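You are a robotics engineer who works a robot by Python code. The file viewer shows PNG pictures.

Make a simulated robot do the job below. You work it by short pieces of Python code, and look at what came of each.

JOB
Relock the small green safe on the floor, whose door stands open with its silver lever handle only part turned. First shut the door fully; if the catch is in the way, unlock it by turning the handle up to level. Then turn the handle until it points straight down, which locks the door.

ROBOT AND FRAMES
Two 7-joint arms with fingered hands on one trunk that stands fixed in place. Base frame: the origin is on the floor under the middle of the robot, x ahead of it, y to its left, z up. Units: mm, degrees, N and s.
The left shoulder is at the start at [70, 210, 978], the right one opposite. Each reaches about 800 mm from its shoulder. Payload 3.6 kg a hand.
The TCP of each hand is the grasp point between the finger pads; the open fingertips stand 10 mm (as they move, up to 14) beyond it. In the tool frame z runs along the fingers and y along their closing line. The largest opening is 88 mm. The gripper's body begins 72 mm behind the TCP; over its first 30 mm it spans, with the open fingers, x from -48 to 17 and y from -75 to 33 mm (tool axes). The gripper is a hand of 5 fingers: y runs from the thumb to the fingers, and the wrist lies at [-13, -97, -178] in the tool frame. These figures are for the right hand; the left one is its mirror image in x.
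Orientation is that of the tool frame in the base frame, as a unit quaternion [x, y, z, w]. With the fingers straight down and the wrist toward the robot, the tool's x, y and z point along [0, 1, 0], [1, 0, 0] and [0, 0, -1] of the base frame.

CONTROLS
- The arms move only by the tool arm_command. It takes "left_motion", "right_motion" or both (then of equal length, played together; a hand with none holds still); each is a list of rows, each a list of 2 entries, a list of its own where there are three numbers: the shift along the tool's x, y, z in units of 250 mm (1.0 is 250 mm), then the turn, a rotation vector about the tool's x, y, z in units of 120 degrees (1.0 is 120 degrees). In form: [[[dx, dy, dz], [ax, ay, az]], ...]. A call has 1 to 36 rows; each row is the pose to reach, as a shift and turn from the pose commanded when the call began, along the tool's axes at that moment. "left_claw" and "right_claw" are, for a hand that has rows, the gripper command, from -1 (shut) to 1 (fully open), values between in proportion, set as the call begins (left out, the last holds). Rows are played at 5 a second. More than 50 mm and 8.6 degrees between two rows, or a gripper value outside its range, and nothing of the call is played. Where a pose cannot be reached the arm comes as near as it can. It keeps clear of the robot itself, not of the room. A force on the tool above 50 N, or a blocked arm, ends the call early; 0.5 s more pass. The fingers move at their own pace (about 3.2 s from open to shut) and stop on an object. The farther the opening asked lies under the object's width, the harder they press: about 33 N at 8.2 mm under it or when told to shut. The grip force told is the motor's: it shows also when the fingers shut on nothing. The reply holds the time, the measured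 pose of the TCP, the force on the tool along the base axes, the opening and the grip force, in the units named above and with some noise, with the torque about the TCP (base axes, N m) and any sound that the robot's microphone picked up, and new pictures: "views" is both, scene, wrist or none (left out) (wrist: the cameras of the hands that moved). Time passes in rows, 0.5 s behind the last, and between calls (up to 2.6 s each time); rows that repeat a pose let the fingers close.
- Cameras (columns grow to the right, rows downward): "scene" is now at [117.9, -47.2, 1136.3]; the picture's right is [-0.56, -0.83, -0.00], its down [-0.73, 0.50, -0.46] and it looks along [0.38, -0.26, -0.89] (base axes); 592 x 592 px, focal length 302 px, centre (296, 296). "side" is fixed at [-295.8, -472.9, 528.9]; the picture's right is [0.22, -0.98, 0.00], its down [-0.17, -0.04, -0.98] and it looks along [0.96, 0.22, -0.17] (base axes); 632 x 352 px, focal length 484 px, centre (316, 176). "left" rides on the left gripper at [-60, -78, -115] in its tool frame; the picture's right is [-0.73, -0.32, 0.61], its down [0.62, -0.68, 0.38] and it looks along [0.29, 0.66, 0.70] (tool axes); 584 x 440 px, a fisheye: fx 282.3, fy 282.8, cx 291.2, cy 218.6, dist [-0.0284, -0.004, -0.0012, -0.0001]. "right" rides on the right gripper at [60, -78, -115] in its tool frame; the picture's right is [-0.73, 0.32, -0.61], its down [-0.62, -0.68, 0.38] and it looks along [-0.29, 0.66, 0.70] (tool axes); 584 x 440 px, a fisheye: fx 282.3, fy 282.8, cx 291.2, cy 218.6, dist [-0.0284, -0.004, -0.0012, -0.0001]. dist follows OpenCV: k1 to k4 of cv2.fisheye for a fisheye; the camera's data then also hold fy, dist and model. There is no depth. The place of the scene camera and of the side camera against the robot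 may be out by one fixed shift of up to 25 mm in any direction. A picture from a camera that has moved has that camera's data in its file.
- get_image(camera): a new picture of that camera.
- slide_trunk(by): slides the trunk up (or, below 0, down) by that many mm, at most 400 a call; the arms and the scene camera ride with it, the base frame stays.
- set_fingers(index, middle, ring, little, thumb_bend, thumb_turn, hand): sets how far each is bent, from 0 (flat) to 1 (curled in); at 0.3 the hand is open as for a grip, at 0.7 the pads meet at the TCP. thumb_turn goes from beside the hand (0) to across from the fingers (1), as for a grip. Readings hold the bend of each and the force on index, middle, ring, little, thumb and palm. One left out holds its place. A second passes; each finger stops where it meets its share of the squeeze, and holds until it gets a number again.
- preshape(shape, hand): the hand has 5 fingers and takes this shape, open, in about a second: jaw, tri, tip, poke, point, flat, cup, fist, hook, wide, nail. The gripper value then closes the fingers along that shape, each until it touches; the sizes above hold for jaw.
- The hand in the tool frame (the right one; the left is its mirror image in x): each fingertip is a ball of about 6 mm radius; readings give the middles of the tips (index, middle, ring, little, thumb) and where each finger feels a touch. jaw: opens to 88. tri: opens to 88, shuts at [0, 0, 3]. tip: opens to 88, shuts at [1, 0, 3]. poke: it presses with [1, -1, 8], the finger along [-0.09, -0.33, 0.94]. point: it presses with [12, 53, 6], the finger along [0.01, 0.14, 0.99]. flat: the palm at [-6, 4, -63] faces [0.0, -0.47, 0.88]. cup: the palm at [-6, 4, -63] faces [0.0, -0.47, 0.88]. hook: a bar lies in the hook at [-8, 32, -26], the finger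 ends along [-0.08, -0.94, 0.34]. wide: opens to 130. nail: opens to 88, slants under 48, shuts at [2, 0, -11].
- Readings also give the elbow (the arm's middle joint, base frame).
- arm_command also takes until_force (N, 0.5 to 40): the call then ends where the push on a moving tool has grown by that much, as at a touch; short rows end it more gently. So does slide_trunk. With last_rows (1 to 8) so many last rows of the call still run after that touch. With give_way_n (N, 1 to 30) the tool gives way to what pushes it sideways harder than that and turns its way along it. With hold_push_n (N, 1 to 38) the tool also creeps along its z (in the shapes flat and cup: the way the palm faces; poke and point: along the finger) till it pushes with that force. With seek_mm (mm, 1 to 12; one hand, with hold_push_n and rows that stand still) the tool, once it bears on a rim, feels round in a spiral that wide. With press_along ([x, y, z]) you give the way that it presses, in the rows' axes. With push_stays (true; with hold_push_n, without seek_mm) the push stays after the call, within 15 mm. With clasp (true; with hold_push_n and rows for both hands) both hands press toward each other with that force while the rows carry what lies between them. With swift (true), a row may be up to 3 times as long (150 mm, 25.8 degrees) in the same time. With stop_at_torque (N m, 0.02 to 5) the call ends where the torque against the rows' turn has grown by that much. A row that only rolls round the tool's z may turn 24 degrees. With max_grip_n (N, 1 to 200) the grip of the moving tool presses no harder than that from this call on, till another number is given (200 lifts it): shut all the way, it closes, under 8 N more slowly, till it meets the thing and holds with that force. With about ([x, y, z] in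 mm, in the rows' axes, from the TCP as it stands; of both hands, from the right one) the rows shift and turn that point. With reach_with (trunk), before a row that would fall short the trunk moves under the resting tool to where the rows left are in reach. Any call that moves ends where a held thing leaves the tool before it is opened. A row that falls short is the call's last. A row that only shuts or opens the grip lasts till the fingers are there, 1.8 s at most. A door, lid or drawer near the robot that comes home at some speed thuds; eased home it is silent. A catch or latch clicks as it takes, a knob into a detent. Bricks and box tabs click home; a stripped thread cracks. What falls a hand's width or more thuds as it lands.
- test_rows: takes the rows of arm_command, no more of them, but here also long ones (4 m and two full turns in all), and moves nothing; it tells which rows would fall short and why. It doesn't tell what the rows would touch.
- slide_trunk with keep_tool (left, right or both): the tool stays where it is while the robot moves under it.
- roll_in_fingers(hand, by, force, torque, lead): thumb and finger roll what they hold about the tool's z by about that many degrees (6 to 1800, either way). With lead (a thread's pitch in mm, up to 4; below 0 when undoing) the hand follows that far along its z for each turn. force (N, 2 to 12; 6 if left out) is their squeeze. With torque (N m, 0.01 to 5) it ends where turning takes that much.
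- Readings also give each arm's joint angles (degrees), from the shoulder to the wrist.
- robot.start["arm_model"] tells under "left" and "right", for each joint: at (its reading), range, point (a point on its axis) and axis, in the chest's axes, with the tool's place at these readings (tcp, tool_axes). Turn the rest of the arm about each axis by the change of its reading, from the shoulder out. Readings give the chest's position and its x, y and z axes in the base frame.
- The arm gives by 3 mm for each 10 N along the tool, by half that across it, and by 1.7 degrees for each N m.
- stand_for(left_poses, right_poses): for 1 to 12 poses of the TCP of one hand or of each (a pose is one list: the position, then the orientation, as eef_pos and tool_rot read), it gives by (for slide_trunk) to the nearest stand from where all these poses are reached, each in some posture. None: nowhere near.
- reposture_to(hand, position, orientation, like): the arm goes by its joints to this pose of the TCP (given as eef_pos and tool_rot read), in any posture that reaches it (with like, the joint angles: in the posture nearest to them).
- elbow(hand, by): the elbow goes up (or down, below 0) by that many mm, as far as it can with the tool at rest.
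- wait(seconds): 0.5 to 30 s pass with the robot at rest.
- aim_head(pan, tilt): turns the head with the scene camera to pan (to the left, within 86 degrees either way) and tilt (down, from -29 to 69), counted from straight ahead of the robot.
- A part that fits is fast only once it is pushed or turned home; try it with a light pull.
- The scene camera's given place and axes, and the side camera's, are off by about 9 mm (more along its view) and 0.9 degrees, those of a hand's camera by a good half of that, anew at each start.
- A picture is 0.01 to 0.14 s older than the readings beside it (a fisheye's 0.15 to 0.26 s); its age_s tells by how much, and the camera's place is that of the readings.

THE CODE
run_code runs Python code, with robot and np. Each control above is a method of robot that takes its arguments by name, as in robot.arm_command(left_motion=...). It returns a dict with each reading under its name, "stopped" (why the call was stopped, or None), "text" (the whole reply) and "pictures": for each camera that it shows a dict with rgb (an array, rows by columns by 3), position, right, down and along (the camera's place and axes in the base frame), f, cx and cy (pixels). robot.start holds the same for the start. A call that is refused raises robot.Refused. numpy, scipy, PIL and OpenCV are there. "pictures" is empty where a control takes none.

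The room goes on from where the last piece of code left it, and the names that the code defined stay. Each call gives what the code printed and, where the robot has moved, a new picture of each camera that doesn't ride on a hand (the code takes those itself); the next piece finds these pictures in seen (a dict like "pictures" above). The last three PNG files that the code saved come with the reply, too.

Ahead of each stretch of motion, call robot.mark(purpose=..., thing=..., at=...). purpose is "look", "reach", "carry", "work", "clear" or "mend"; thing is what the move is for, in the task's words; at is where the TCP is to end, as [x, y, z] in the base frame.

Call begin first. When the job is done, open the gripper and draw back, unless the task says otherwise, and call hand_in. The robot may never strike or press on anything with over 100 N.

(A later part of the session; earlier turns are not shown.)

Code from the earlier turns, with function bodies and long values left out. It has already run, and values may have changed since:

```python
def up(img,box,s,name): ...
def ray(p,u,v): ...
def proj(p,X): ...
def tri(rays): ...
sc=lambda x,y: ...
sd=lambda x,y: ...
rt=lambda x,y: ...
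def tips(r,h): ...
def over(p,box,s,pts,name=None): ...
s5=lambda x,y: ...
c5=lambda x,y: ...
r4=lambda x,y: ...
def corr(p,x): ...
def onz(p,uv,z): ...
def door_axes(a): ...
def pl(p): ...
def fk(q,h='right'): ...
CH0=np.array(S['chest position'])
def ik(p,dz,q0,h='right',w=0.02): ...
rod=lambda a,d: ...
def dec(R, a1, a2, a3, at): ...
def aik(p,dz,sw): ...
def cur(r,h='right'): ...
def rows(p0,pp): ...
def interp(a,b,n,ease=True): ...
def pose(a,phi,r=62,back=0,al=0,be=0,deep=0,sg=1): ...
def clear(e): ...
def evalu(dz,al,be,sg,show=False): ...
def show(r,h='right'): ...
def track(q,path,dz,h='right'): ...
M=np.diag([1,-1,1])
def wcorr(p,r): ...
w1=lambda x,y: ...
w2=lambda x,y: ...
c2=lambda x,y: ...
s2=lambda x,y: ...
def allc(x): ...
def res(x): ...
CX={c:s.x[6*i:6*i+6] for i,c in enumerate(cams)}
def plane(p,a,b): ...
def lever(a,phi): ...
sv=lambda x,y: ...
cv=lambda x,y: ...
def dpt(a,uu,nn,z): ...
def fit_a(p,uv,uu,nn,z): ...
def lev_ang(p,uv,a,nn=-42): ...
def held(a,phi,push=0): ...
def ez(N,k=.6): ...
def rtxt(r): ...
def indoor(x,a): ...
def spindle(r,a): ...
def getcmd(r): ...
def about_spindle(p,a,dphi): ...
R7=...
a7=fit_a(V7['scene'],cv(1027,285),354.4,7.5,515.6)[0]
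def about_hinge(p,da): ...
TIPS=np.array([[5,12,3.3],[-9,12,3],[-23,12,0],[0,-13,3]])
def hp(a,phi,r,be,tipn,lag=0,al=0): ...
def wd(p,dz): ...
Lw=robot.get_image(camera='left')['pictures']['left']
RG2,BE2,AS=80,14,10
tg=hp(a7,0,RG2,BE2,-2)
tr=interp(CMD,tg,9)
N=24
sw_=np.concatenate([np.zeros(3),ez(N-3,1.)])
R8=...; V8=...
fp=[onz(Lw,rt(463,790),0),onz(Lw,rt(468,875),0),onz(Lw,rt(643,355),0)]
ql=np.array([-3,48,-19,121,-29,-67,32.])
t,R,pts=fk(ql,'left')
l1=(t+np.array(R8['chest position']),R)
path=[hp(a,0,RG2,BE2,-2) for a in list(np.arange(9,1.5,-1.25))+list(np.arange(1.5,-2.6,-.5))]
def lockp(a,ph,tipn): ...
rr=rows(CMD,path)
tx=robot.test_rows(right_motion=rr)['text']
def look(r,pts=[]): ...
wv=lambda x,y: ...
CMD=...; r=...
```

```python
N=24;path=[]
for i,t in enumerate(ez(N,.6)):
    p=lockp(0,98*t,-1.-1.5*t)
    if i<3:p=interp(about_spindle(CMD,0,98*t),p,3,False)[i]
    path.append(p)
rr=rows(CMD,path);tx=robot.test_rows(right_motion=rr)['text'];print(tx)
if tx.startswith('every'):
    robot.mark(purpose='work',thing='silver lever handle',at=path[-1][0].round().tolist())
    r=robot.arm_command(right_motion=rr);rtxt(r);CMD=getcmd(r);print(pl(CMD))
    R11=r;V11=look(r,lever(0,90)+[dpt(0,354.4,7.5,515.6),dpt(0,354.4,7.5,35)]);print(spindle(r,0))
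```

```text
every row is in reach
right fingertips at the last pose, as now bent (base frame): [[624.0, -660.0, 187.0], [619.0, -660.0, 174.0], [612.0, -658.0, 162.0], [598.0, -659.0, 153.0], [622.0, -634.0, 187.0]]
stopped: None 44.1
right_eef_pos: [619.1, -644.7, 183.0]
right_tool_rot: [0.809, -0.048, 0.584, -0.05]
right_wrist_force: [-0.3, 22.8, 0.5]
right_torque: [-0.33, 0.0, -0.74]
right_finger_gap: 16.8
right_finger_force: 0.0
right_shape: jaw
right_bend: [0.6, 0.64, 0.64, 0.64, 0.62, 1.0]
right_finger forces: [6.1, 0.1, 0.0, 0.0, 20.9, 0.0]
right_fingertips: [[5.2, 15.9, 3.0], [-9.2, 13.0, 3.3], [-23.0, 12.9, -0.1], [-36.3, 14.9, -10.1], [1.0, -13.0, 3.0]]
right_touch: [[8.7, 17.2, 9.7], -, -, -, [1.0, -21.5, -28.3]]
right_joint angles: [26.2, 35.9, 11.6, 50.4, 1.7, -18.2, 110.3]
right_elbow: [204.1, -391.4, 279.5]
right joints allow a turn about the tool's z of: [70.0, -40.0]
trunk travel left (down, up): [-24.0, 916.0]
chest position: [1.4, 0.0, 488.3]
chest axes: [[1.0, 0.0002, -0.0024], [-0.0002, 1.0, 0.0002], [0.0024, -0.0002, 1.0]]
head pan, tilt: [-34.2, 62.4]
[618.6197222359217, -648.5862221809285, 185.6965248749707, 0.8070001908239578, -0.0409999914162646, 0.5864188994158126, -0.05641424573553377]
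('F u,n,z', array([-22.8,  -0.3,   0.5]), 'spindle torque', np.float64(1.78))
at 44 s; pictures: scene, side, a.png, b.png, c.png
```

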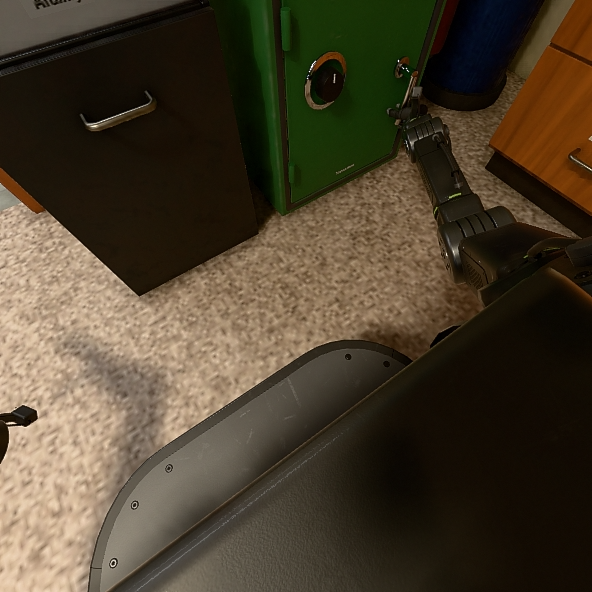

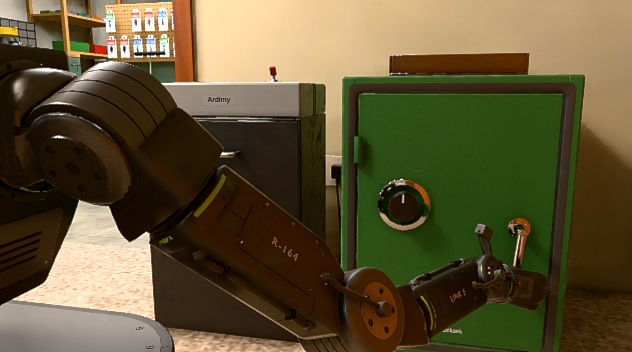

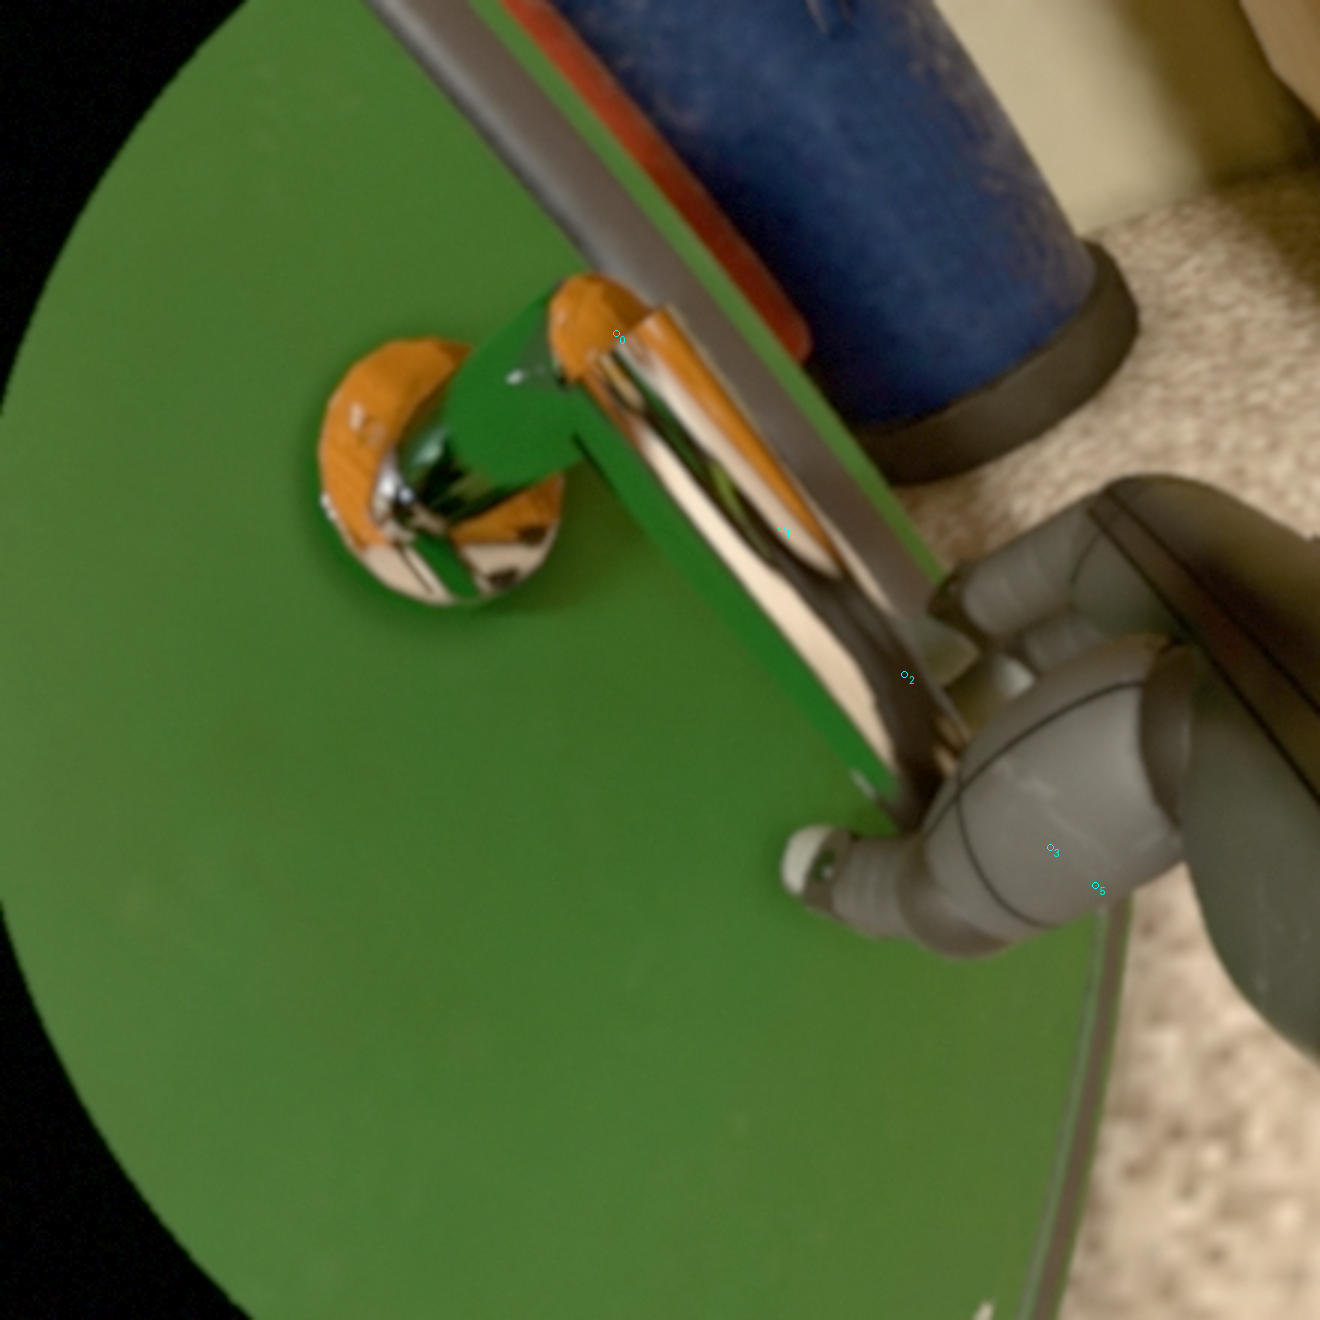

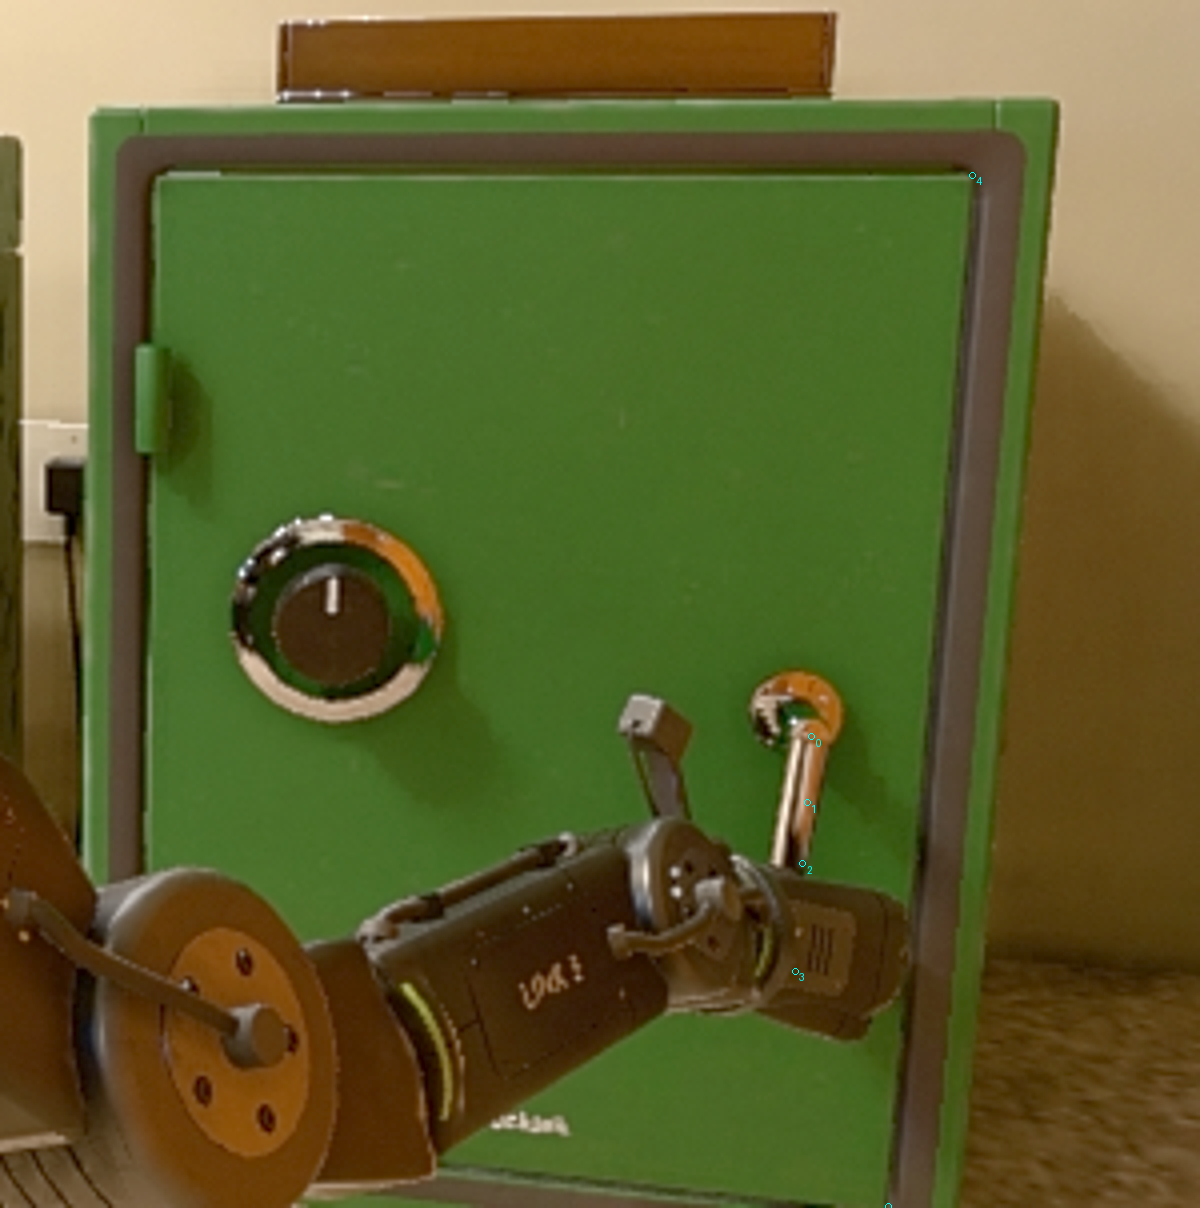

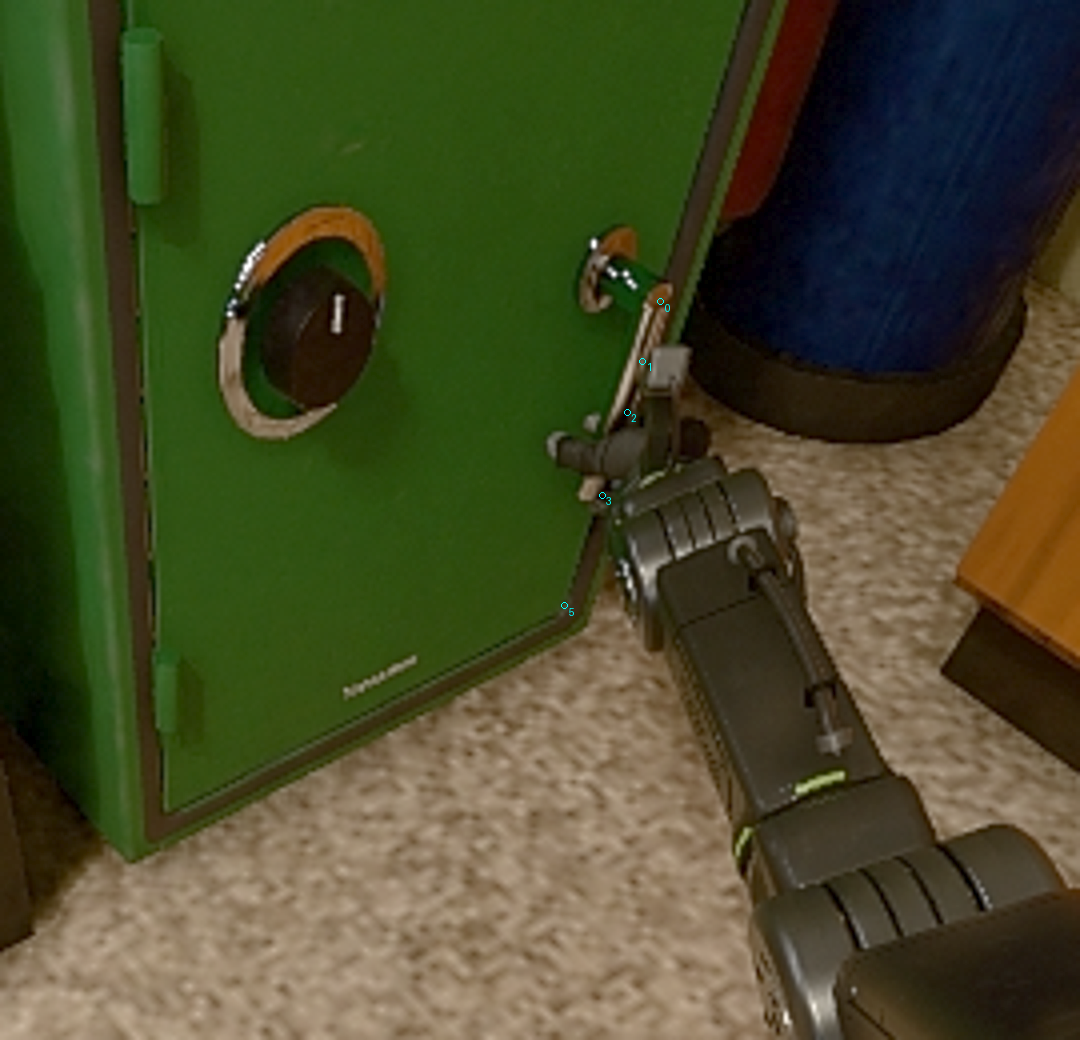

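```python
print(lev_ang(V11['side'],sv(791,858),0,-40),lev_ang(V11['scene'],cv(589,497),0,-40))
path=[lockp(0,98+9*t,-2.5-1.0*t) for t in np.arange(1,6)/5]
rr=rows(CMD,path);tx=robot.test_rows(right_motion=rr)['text'];print(tx)
if tx.startswith('every'):
    robot.mark(purpose='work',thing='silver lever handle',at=path[-1][0].round().tolist())
    r=robot.arm_command(right_motion=rr,until_force=11);rtxt(r);CMD=getcmd(r);print(pl(CMD))
    R12=r;V12=look(r,lever(0,90)+[dpt(0,354.4,7.5,515.6),dpt(0,354.4,7.5,35)]);print(spindle(r,0))
```

```text
(np.float64(84.7), np.float64(55.7)) (np.float64(82.9), np.float64(104.7))
every row is in reach
right fingertips at the last pose, as now bent (base frame): [[623.0, -678.0, 193.0], [619.0, -675.0, 179.0], [612.0, -676.0, 167.0], [598.0, -678.0, 158.0], [621.0, -649.0, 189.0]]
stopped: None 45.7
right_eef_pos: [621.3, -655.0, 184.3]
right_tool_rot: [0.811, -0.001, 0.585, 0.015]
right_wrist_force: [2.8, 28.9, -0.4]
right_torque: [-0.34, -0.07, -0.89]
right_finger_gap: 16.1
right_finger_force: 0.1
right_shape: jaw
right_bend: [0.64, 0.64, 0.64, 0.64, 0.61, 1.0]
right_finger forces: [3.6, 0.0, 0.0, 0.0, 28.6, 0.0]
right_fingertips: [[4.9, 12.2, 4.1], [-9.2, 13.0, 3.3], [-23.0, 12.9, -0.1], [-36.3, 14.9, -10.1], [0.9, -17.3, 3.2]]
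right_touch: [[7.8, 12.9, 10.2], -, -, -, [1.0, -22.6, -28.5]]
right_joint angles: [29.0, 32.5, 19.0, 45.4, -10.5, -10.0, 105.7]
right_elbow: [217.0, -382.1, 280.9]
right joints allow a turn about the tool's z of: [70.0, -30.0]
trunk travel left (down, up): [-24.0, 916.0]
chest position: [1.5, 0.2, 488.3]
chest axes: [[1.0, 0.0007, -0.0026], [-0.0007, 1.0, 0.0001], [0.0026, -0.0001, 1.0]]
head pan, tilt: [-34.2, 62.4]
heard: thud
[618.7928067741286, -662.2541641252162, 188.62754886165612, 0.808812741276028, 0.0050515079378757955, 0.5880022914813435, 0.0070524484967645264]
('F u,n,z', array([-28.9,   2.8,  -0.4]), 'spindle torque', np.float64(2.3))
at 46 s; pictures: scene, side, a.png, b.png, c.png
```

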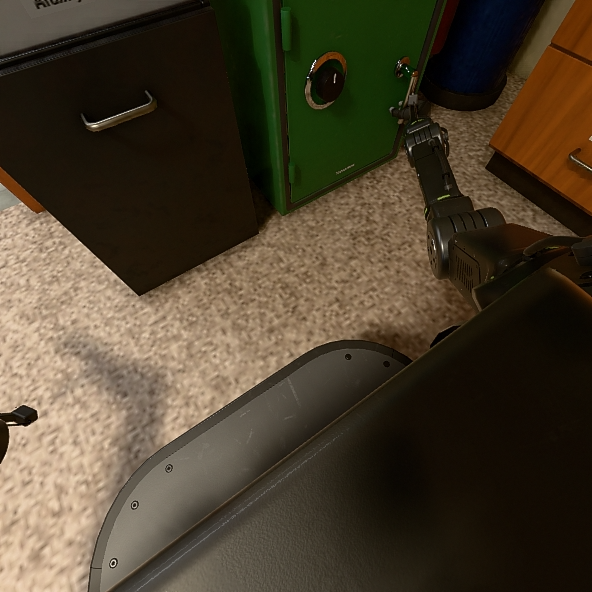

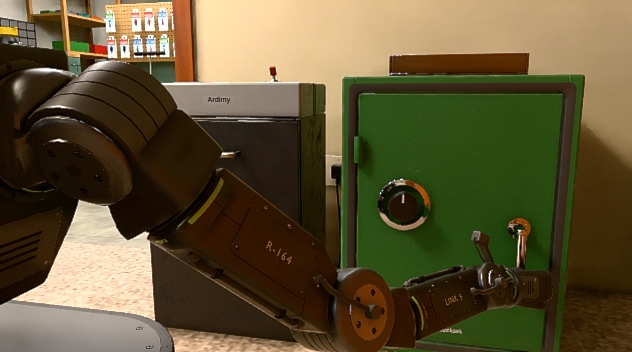

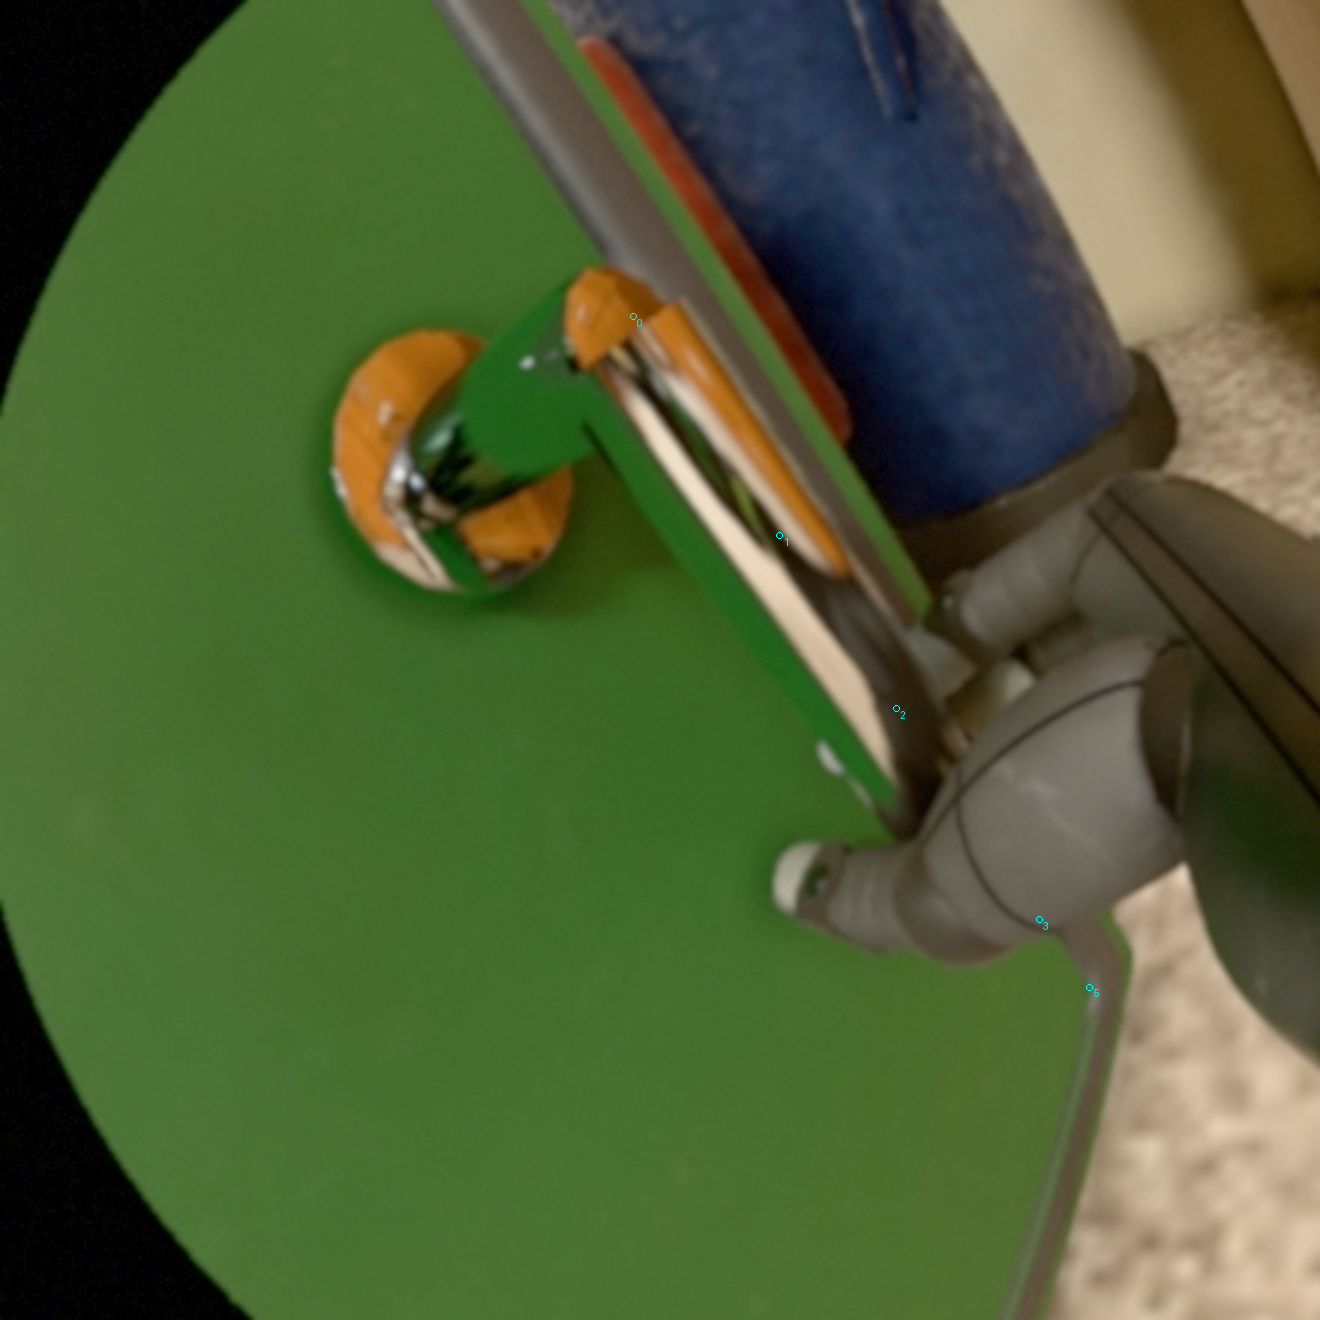

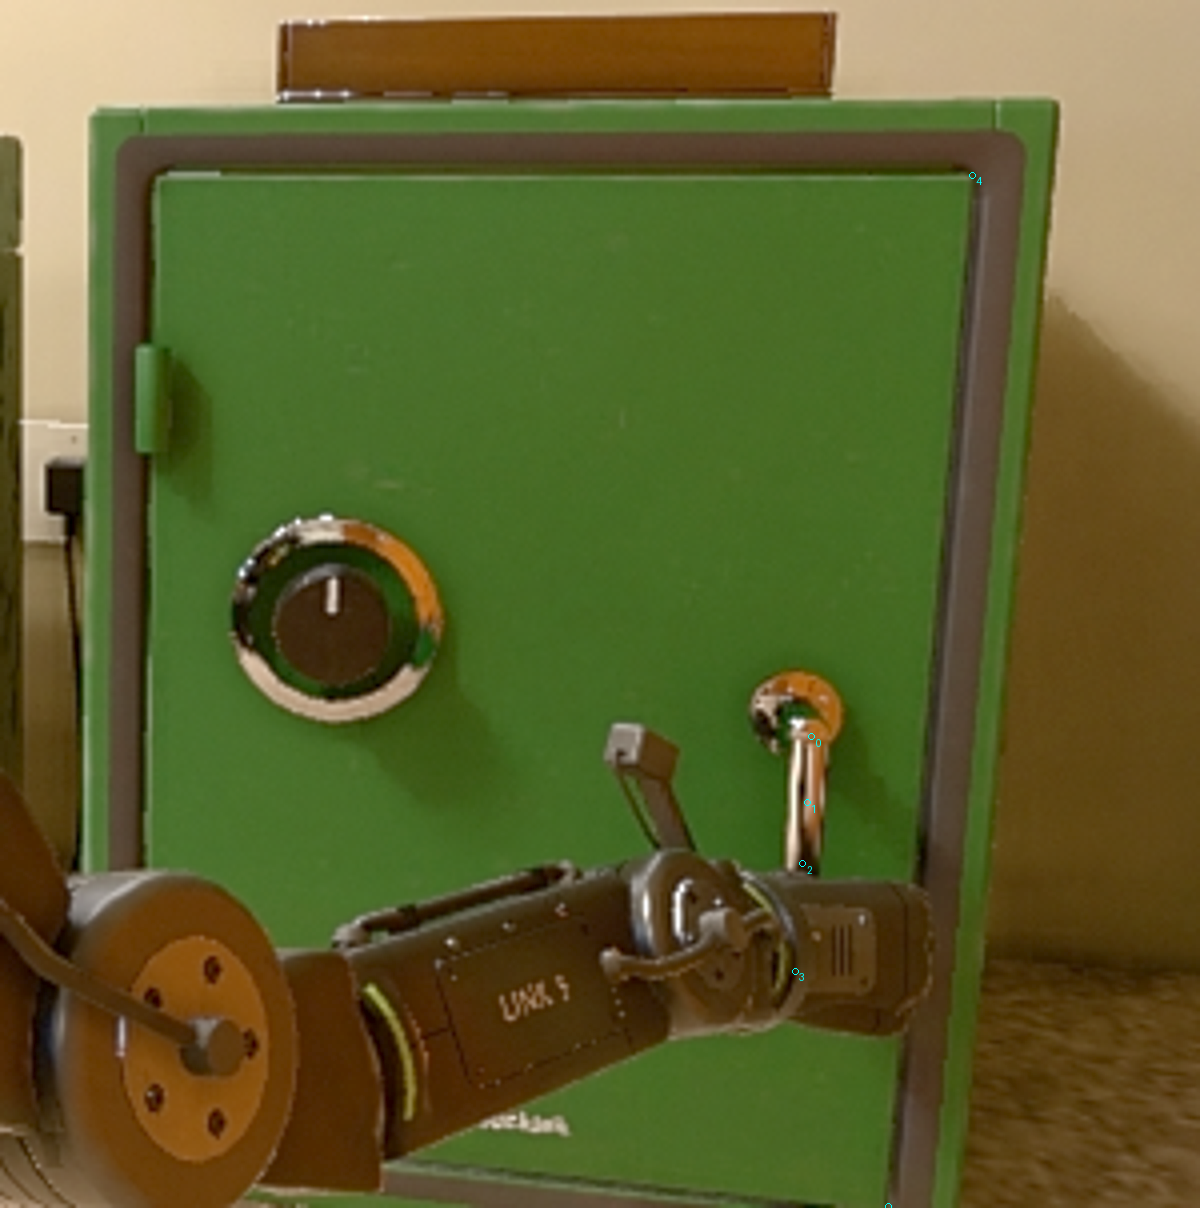

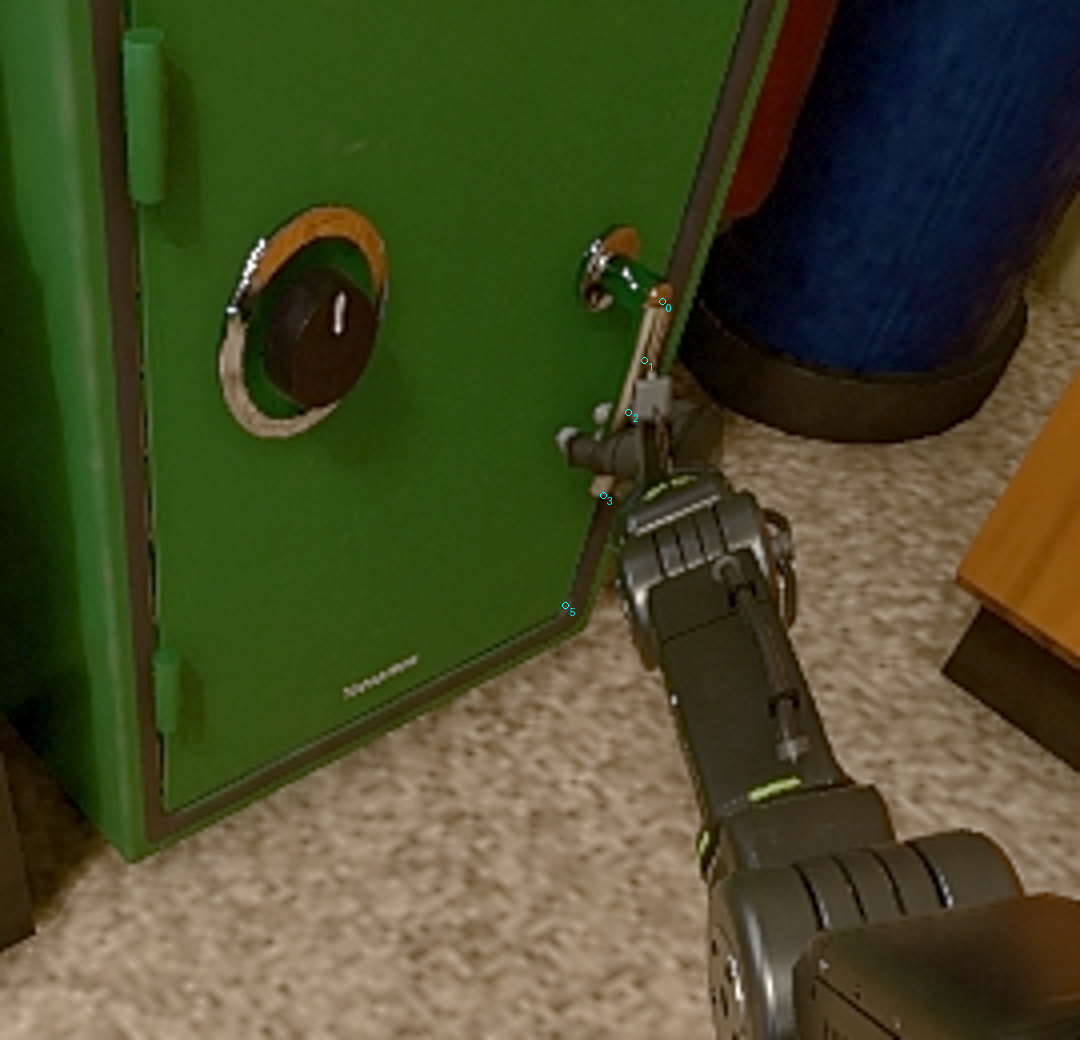

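```python
mid=hp(0,90,RG2,18,-10,lag=2)
path=interp(CMD,mid,5)
end=(mid[0]+[-135,0,40],mid[1])
path+=interp(mid,end,10)
rr=rows(CMD,path);tx=robot.test_rows(right_motion=rr)['text'];print(tx)
if tx.startswith('every'):
    robot.mark(purpose='clear',thing='silver lever handle',at=path[-1][0].round().tolist())
    r=robot.arm_command(right_motion=rr,right_claw=1);rtxt(r)
    R13=r;V13=look(r,lever(0,90)+[dpt(0,354.4,7.5,515.6),dpt(0,354.4,7.5,35)])
```

```text
every row is in reach
right fingertips at the last pose, as now bent (base frame): [[482.0, -651.0, 231.0], [477.0, -651.0, 218.0], [469.0, -651.0, 205.0], [456.0, -653.0, 196.0], [480.0, -622.0, 228.0]]
stopped: None 49.2
right_eef_pos: [476.1, -638.0, 227.7]
right_tool_rot: [0.809, -0.011, 0.587, -0.012]
right_wrist_force: [-0.8, 0.4, -0.6]
right_torque: [0.03, 0.0, -0.05]
right_finger_gap: 81.8
right_finger_force: 0.1
right_shape: jaw
right_bend: [0.3, 0.3, 0.3, 0.3, 0.36, 0.97]
right_finger forces: [0.1, 0.0, 0.0, 0.0, 0.0, 0.0]
right_fingertips: [[4.2, 49.9, 2.8], [-9.8, 50.4, 4.1], [-22.9, 50.2, -0.1], [-35.7, 47.6, -15.8], [0.0, -50.4, 1.3]]
right_joint angles: [-13.1, 38.5, 30.6, 91.7, 6.6, -28.1, 114.9]
right_elbow: [43.1, -410.1, 259.5]
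right joints allow a turn about the tool's z of: [140.0, -110.0]
trunk travel left (down, up): [-24.0, 916.0]
chest position: [0.8, -0.1, 487.9]
chest axes: [[1.0, 0.0, -0.0012], [0.0, 1.0, 0.0005], [0.0012, -0.0005, 1.0]]
head pan, tilt: [-34.2, 62.4]
at 50 s; pictures: scene, side, a.png, b.png, c.png
```

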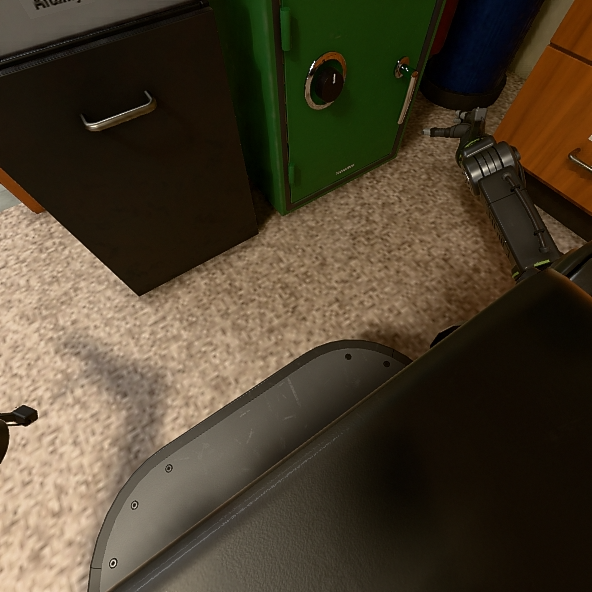

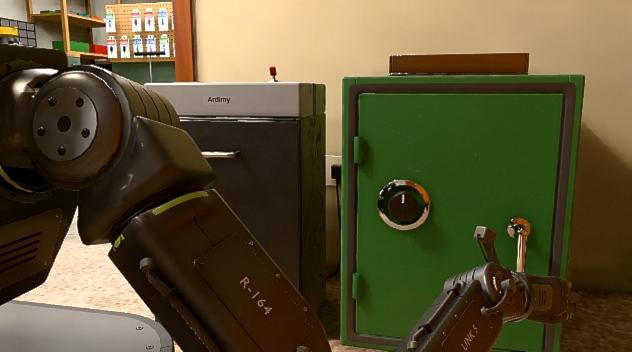

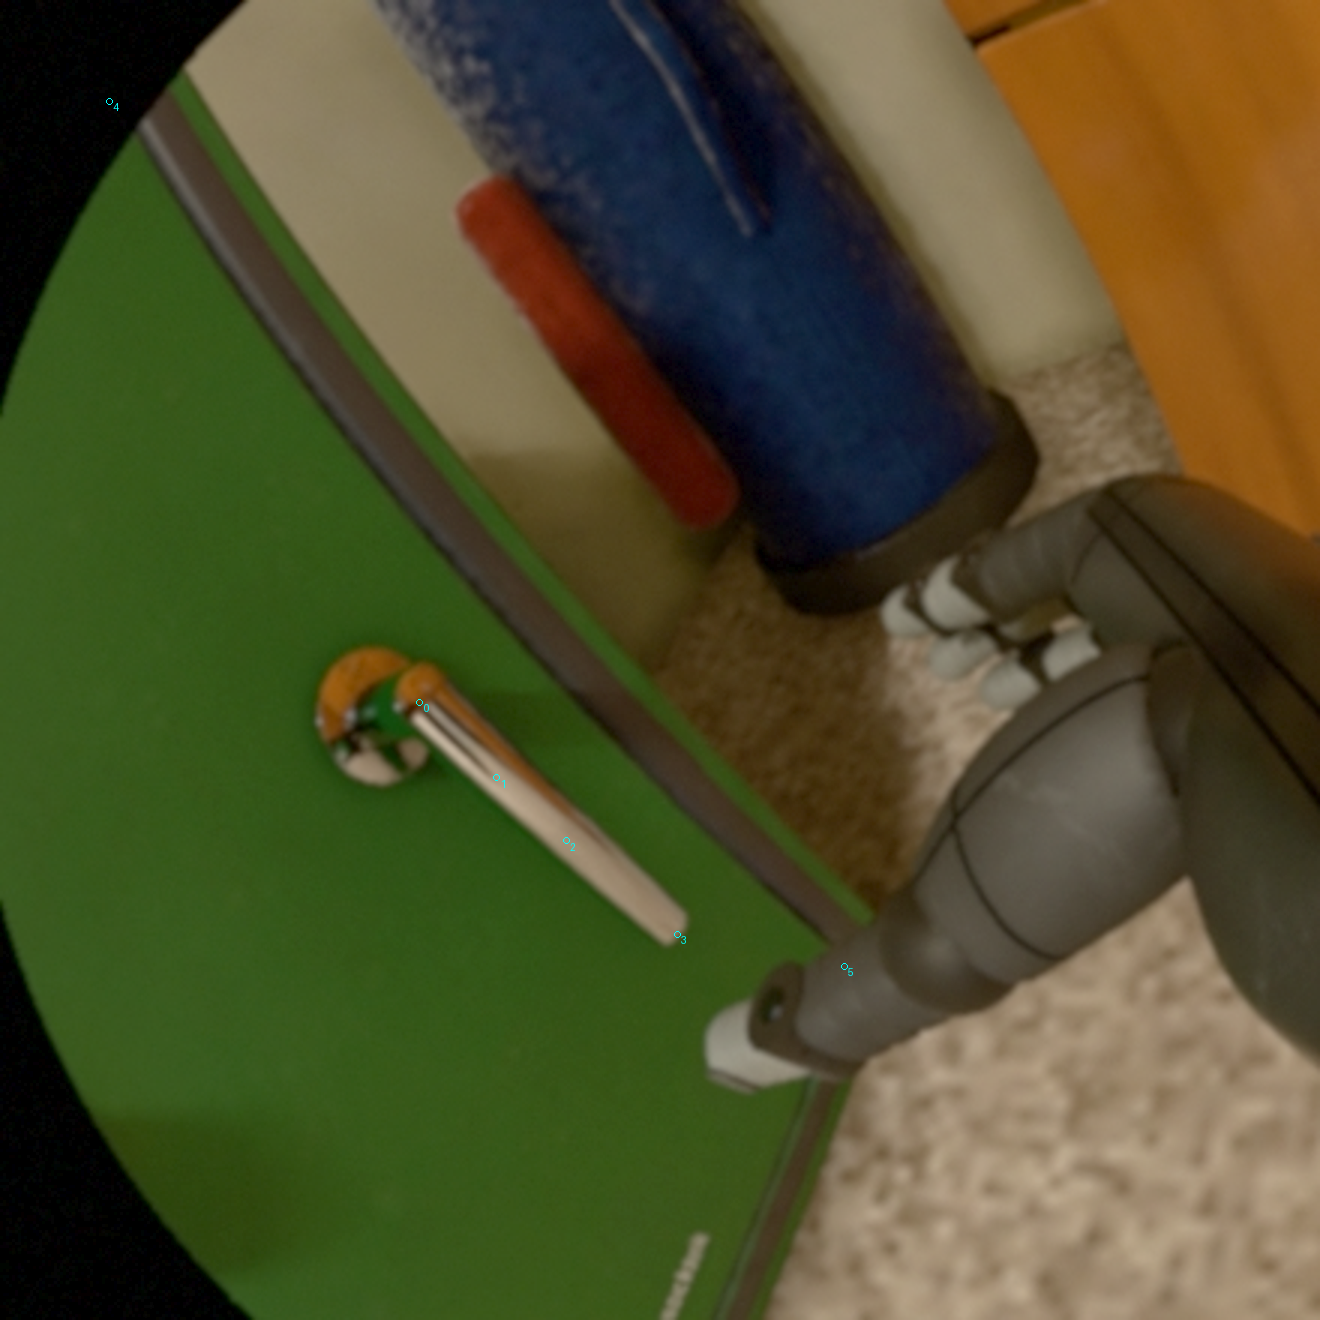

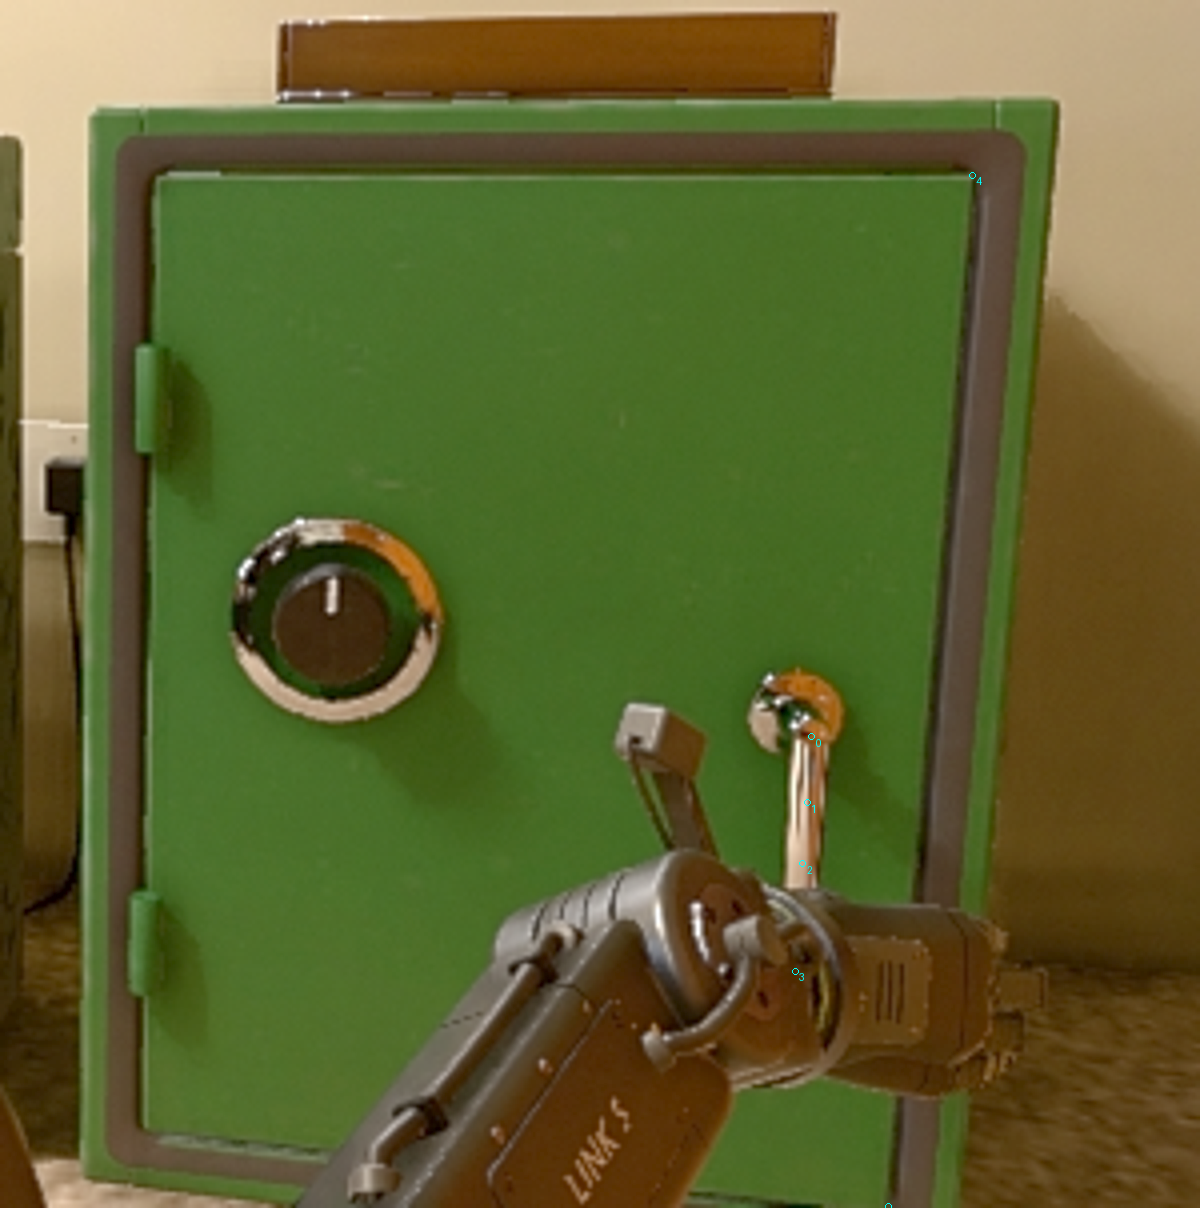

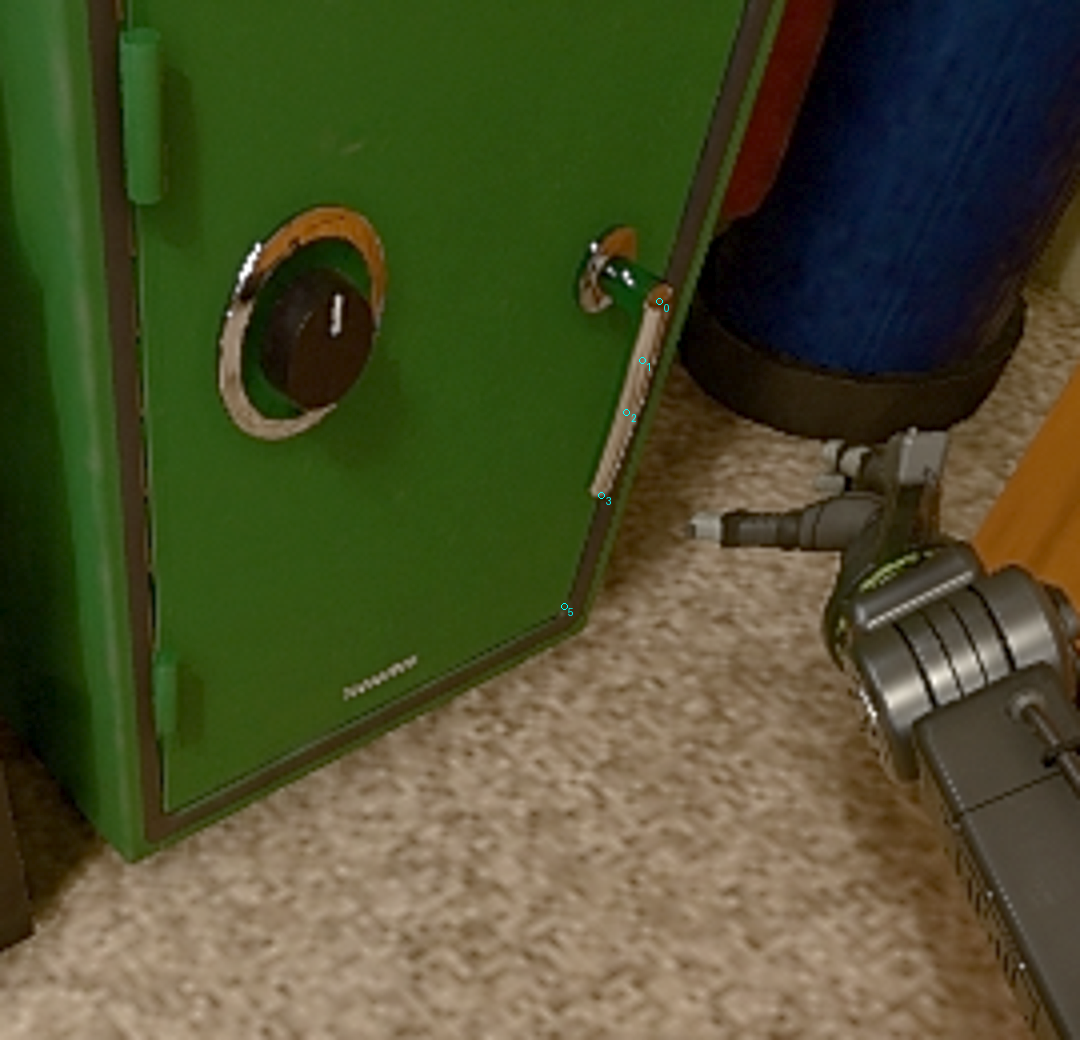

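Request:
hand_in()

```text
Handed in.
```

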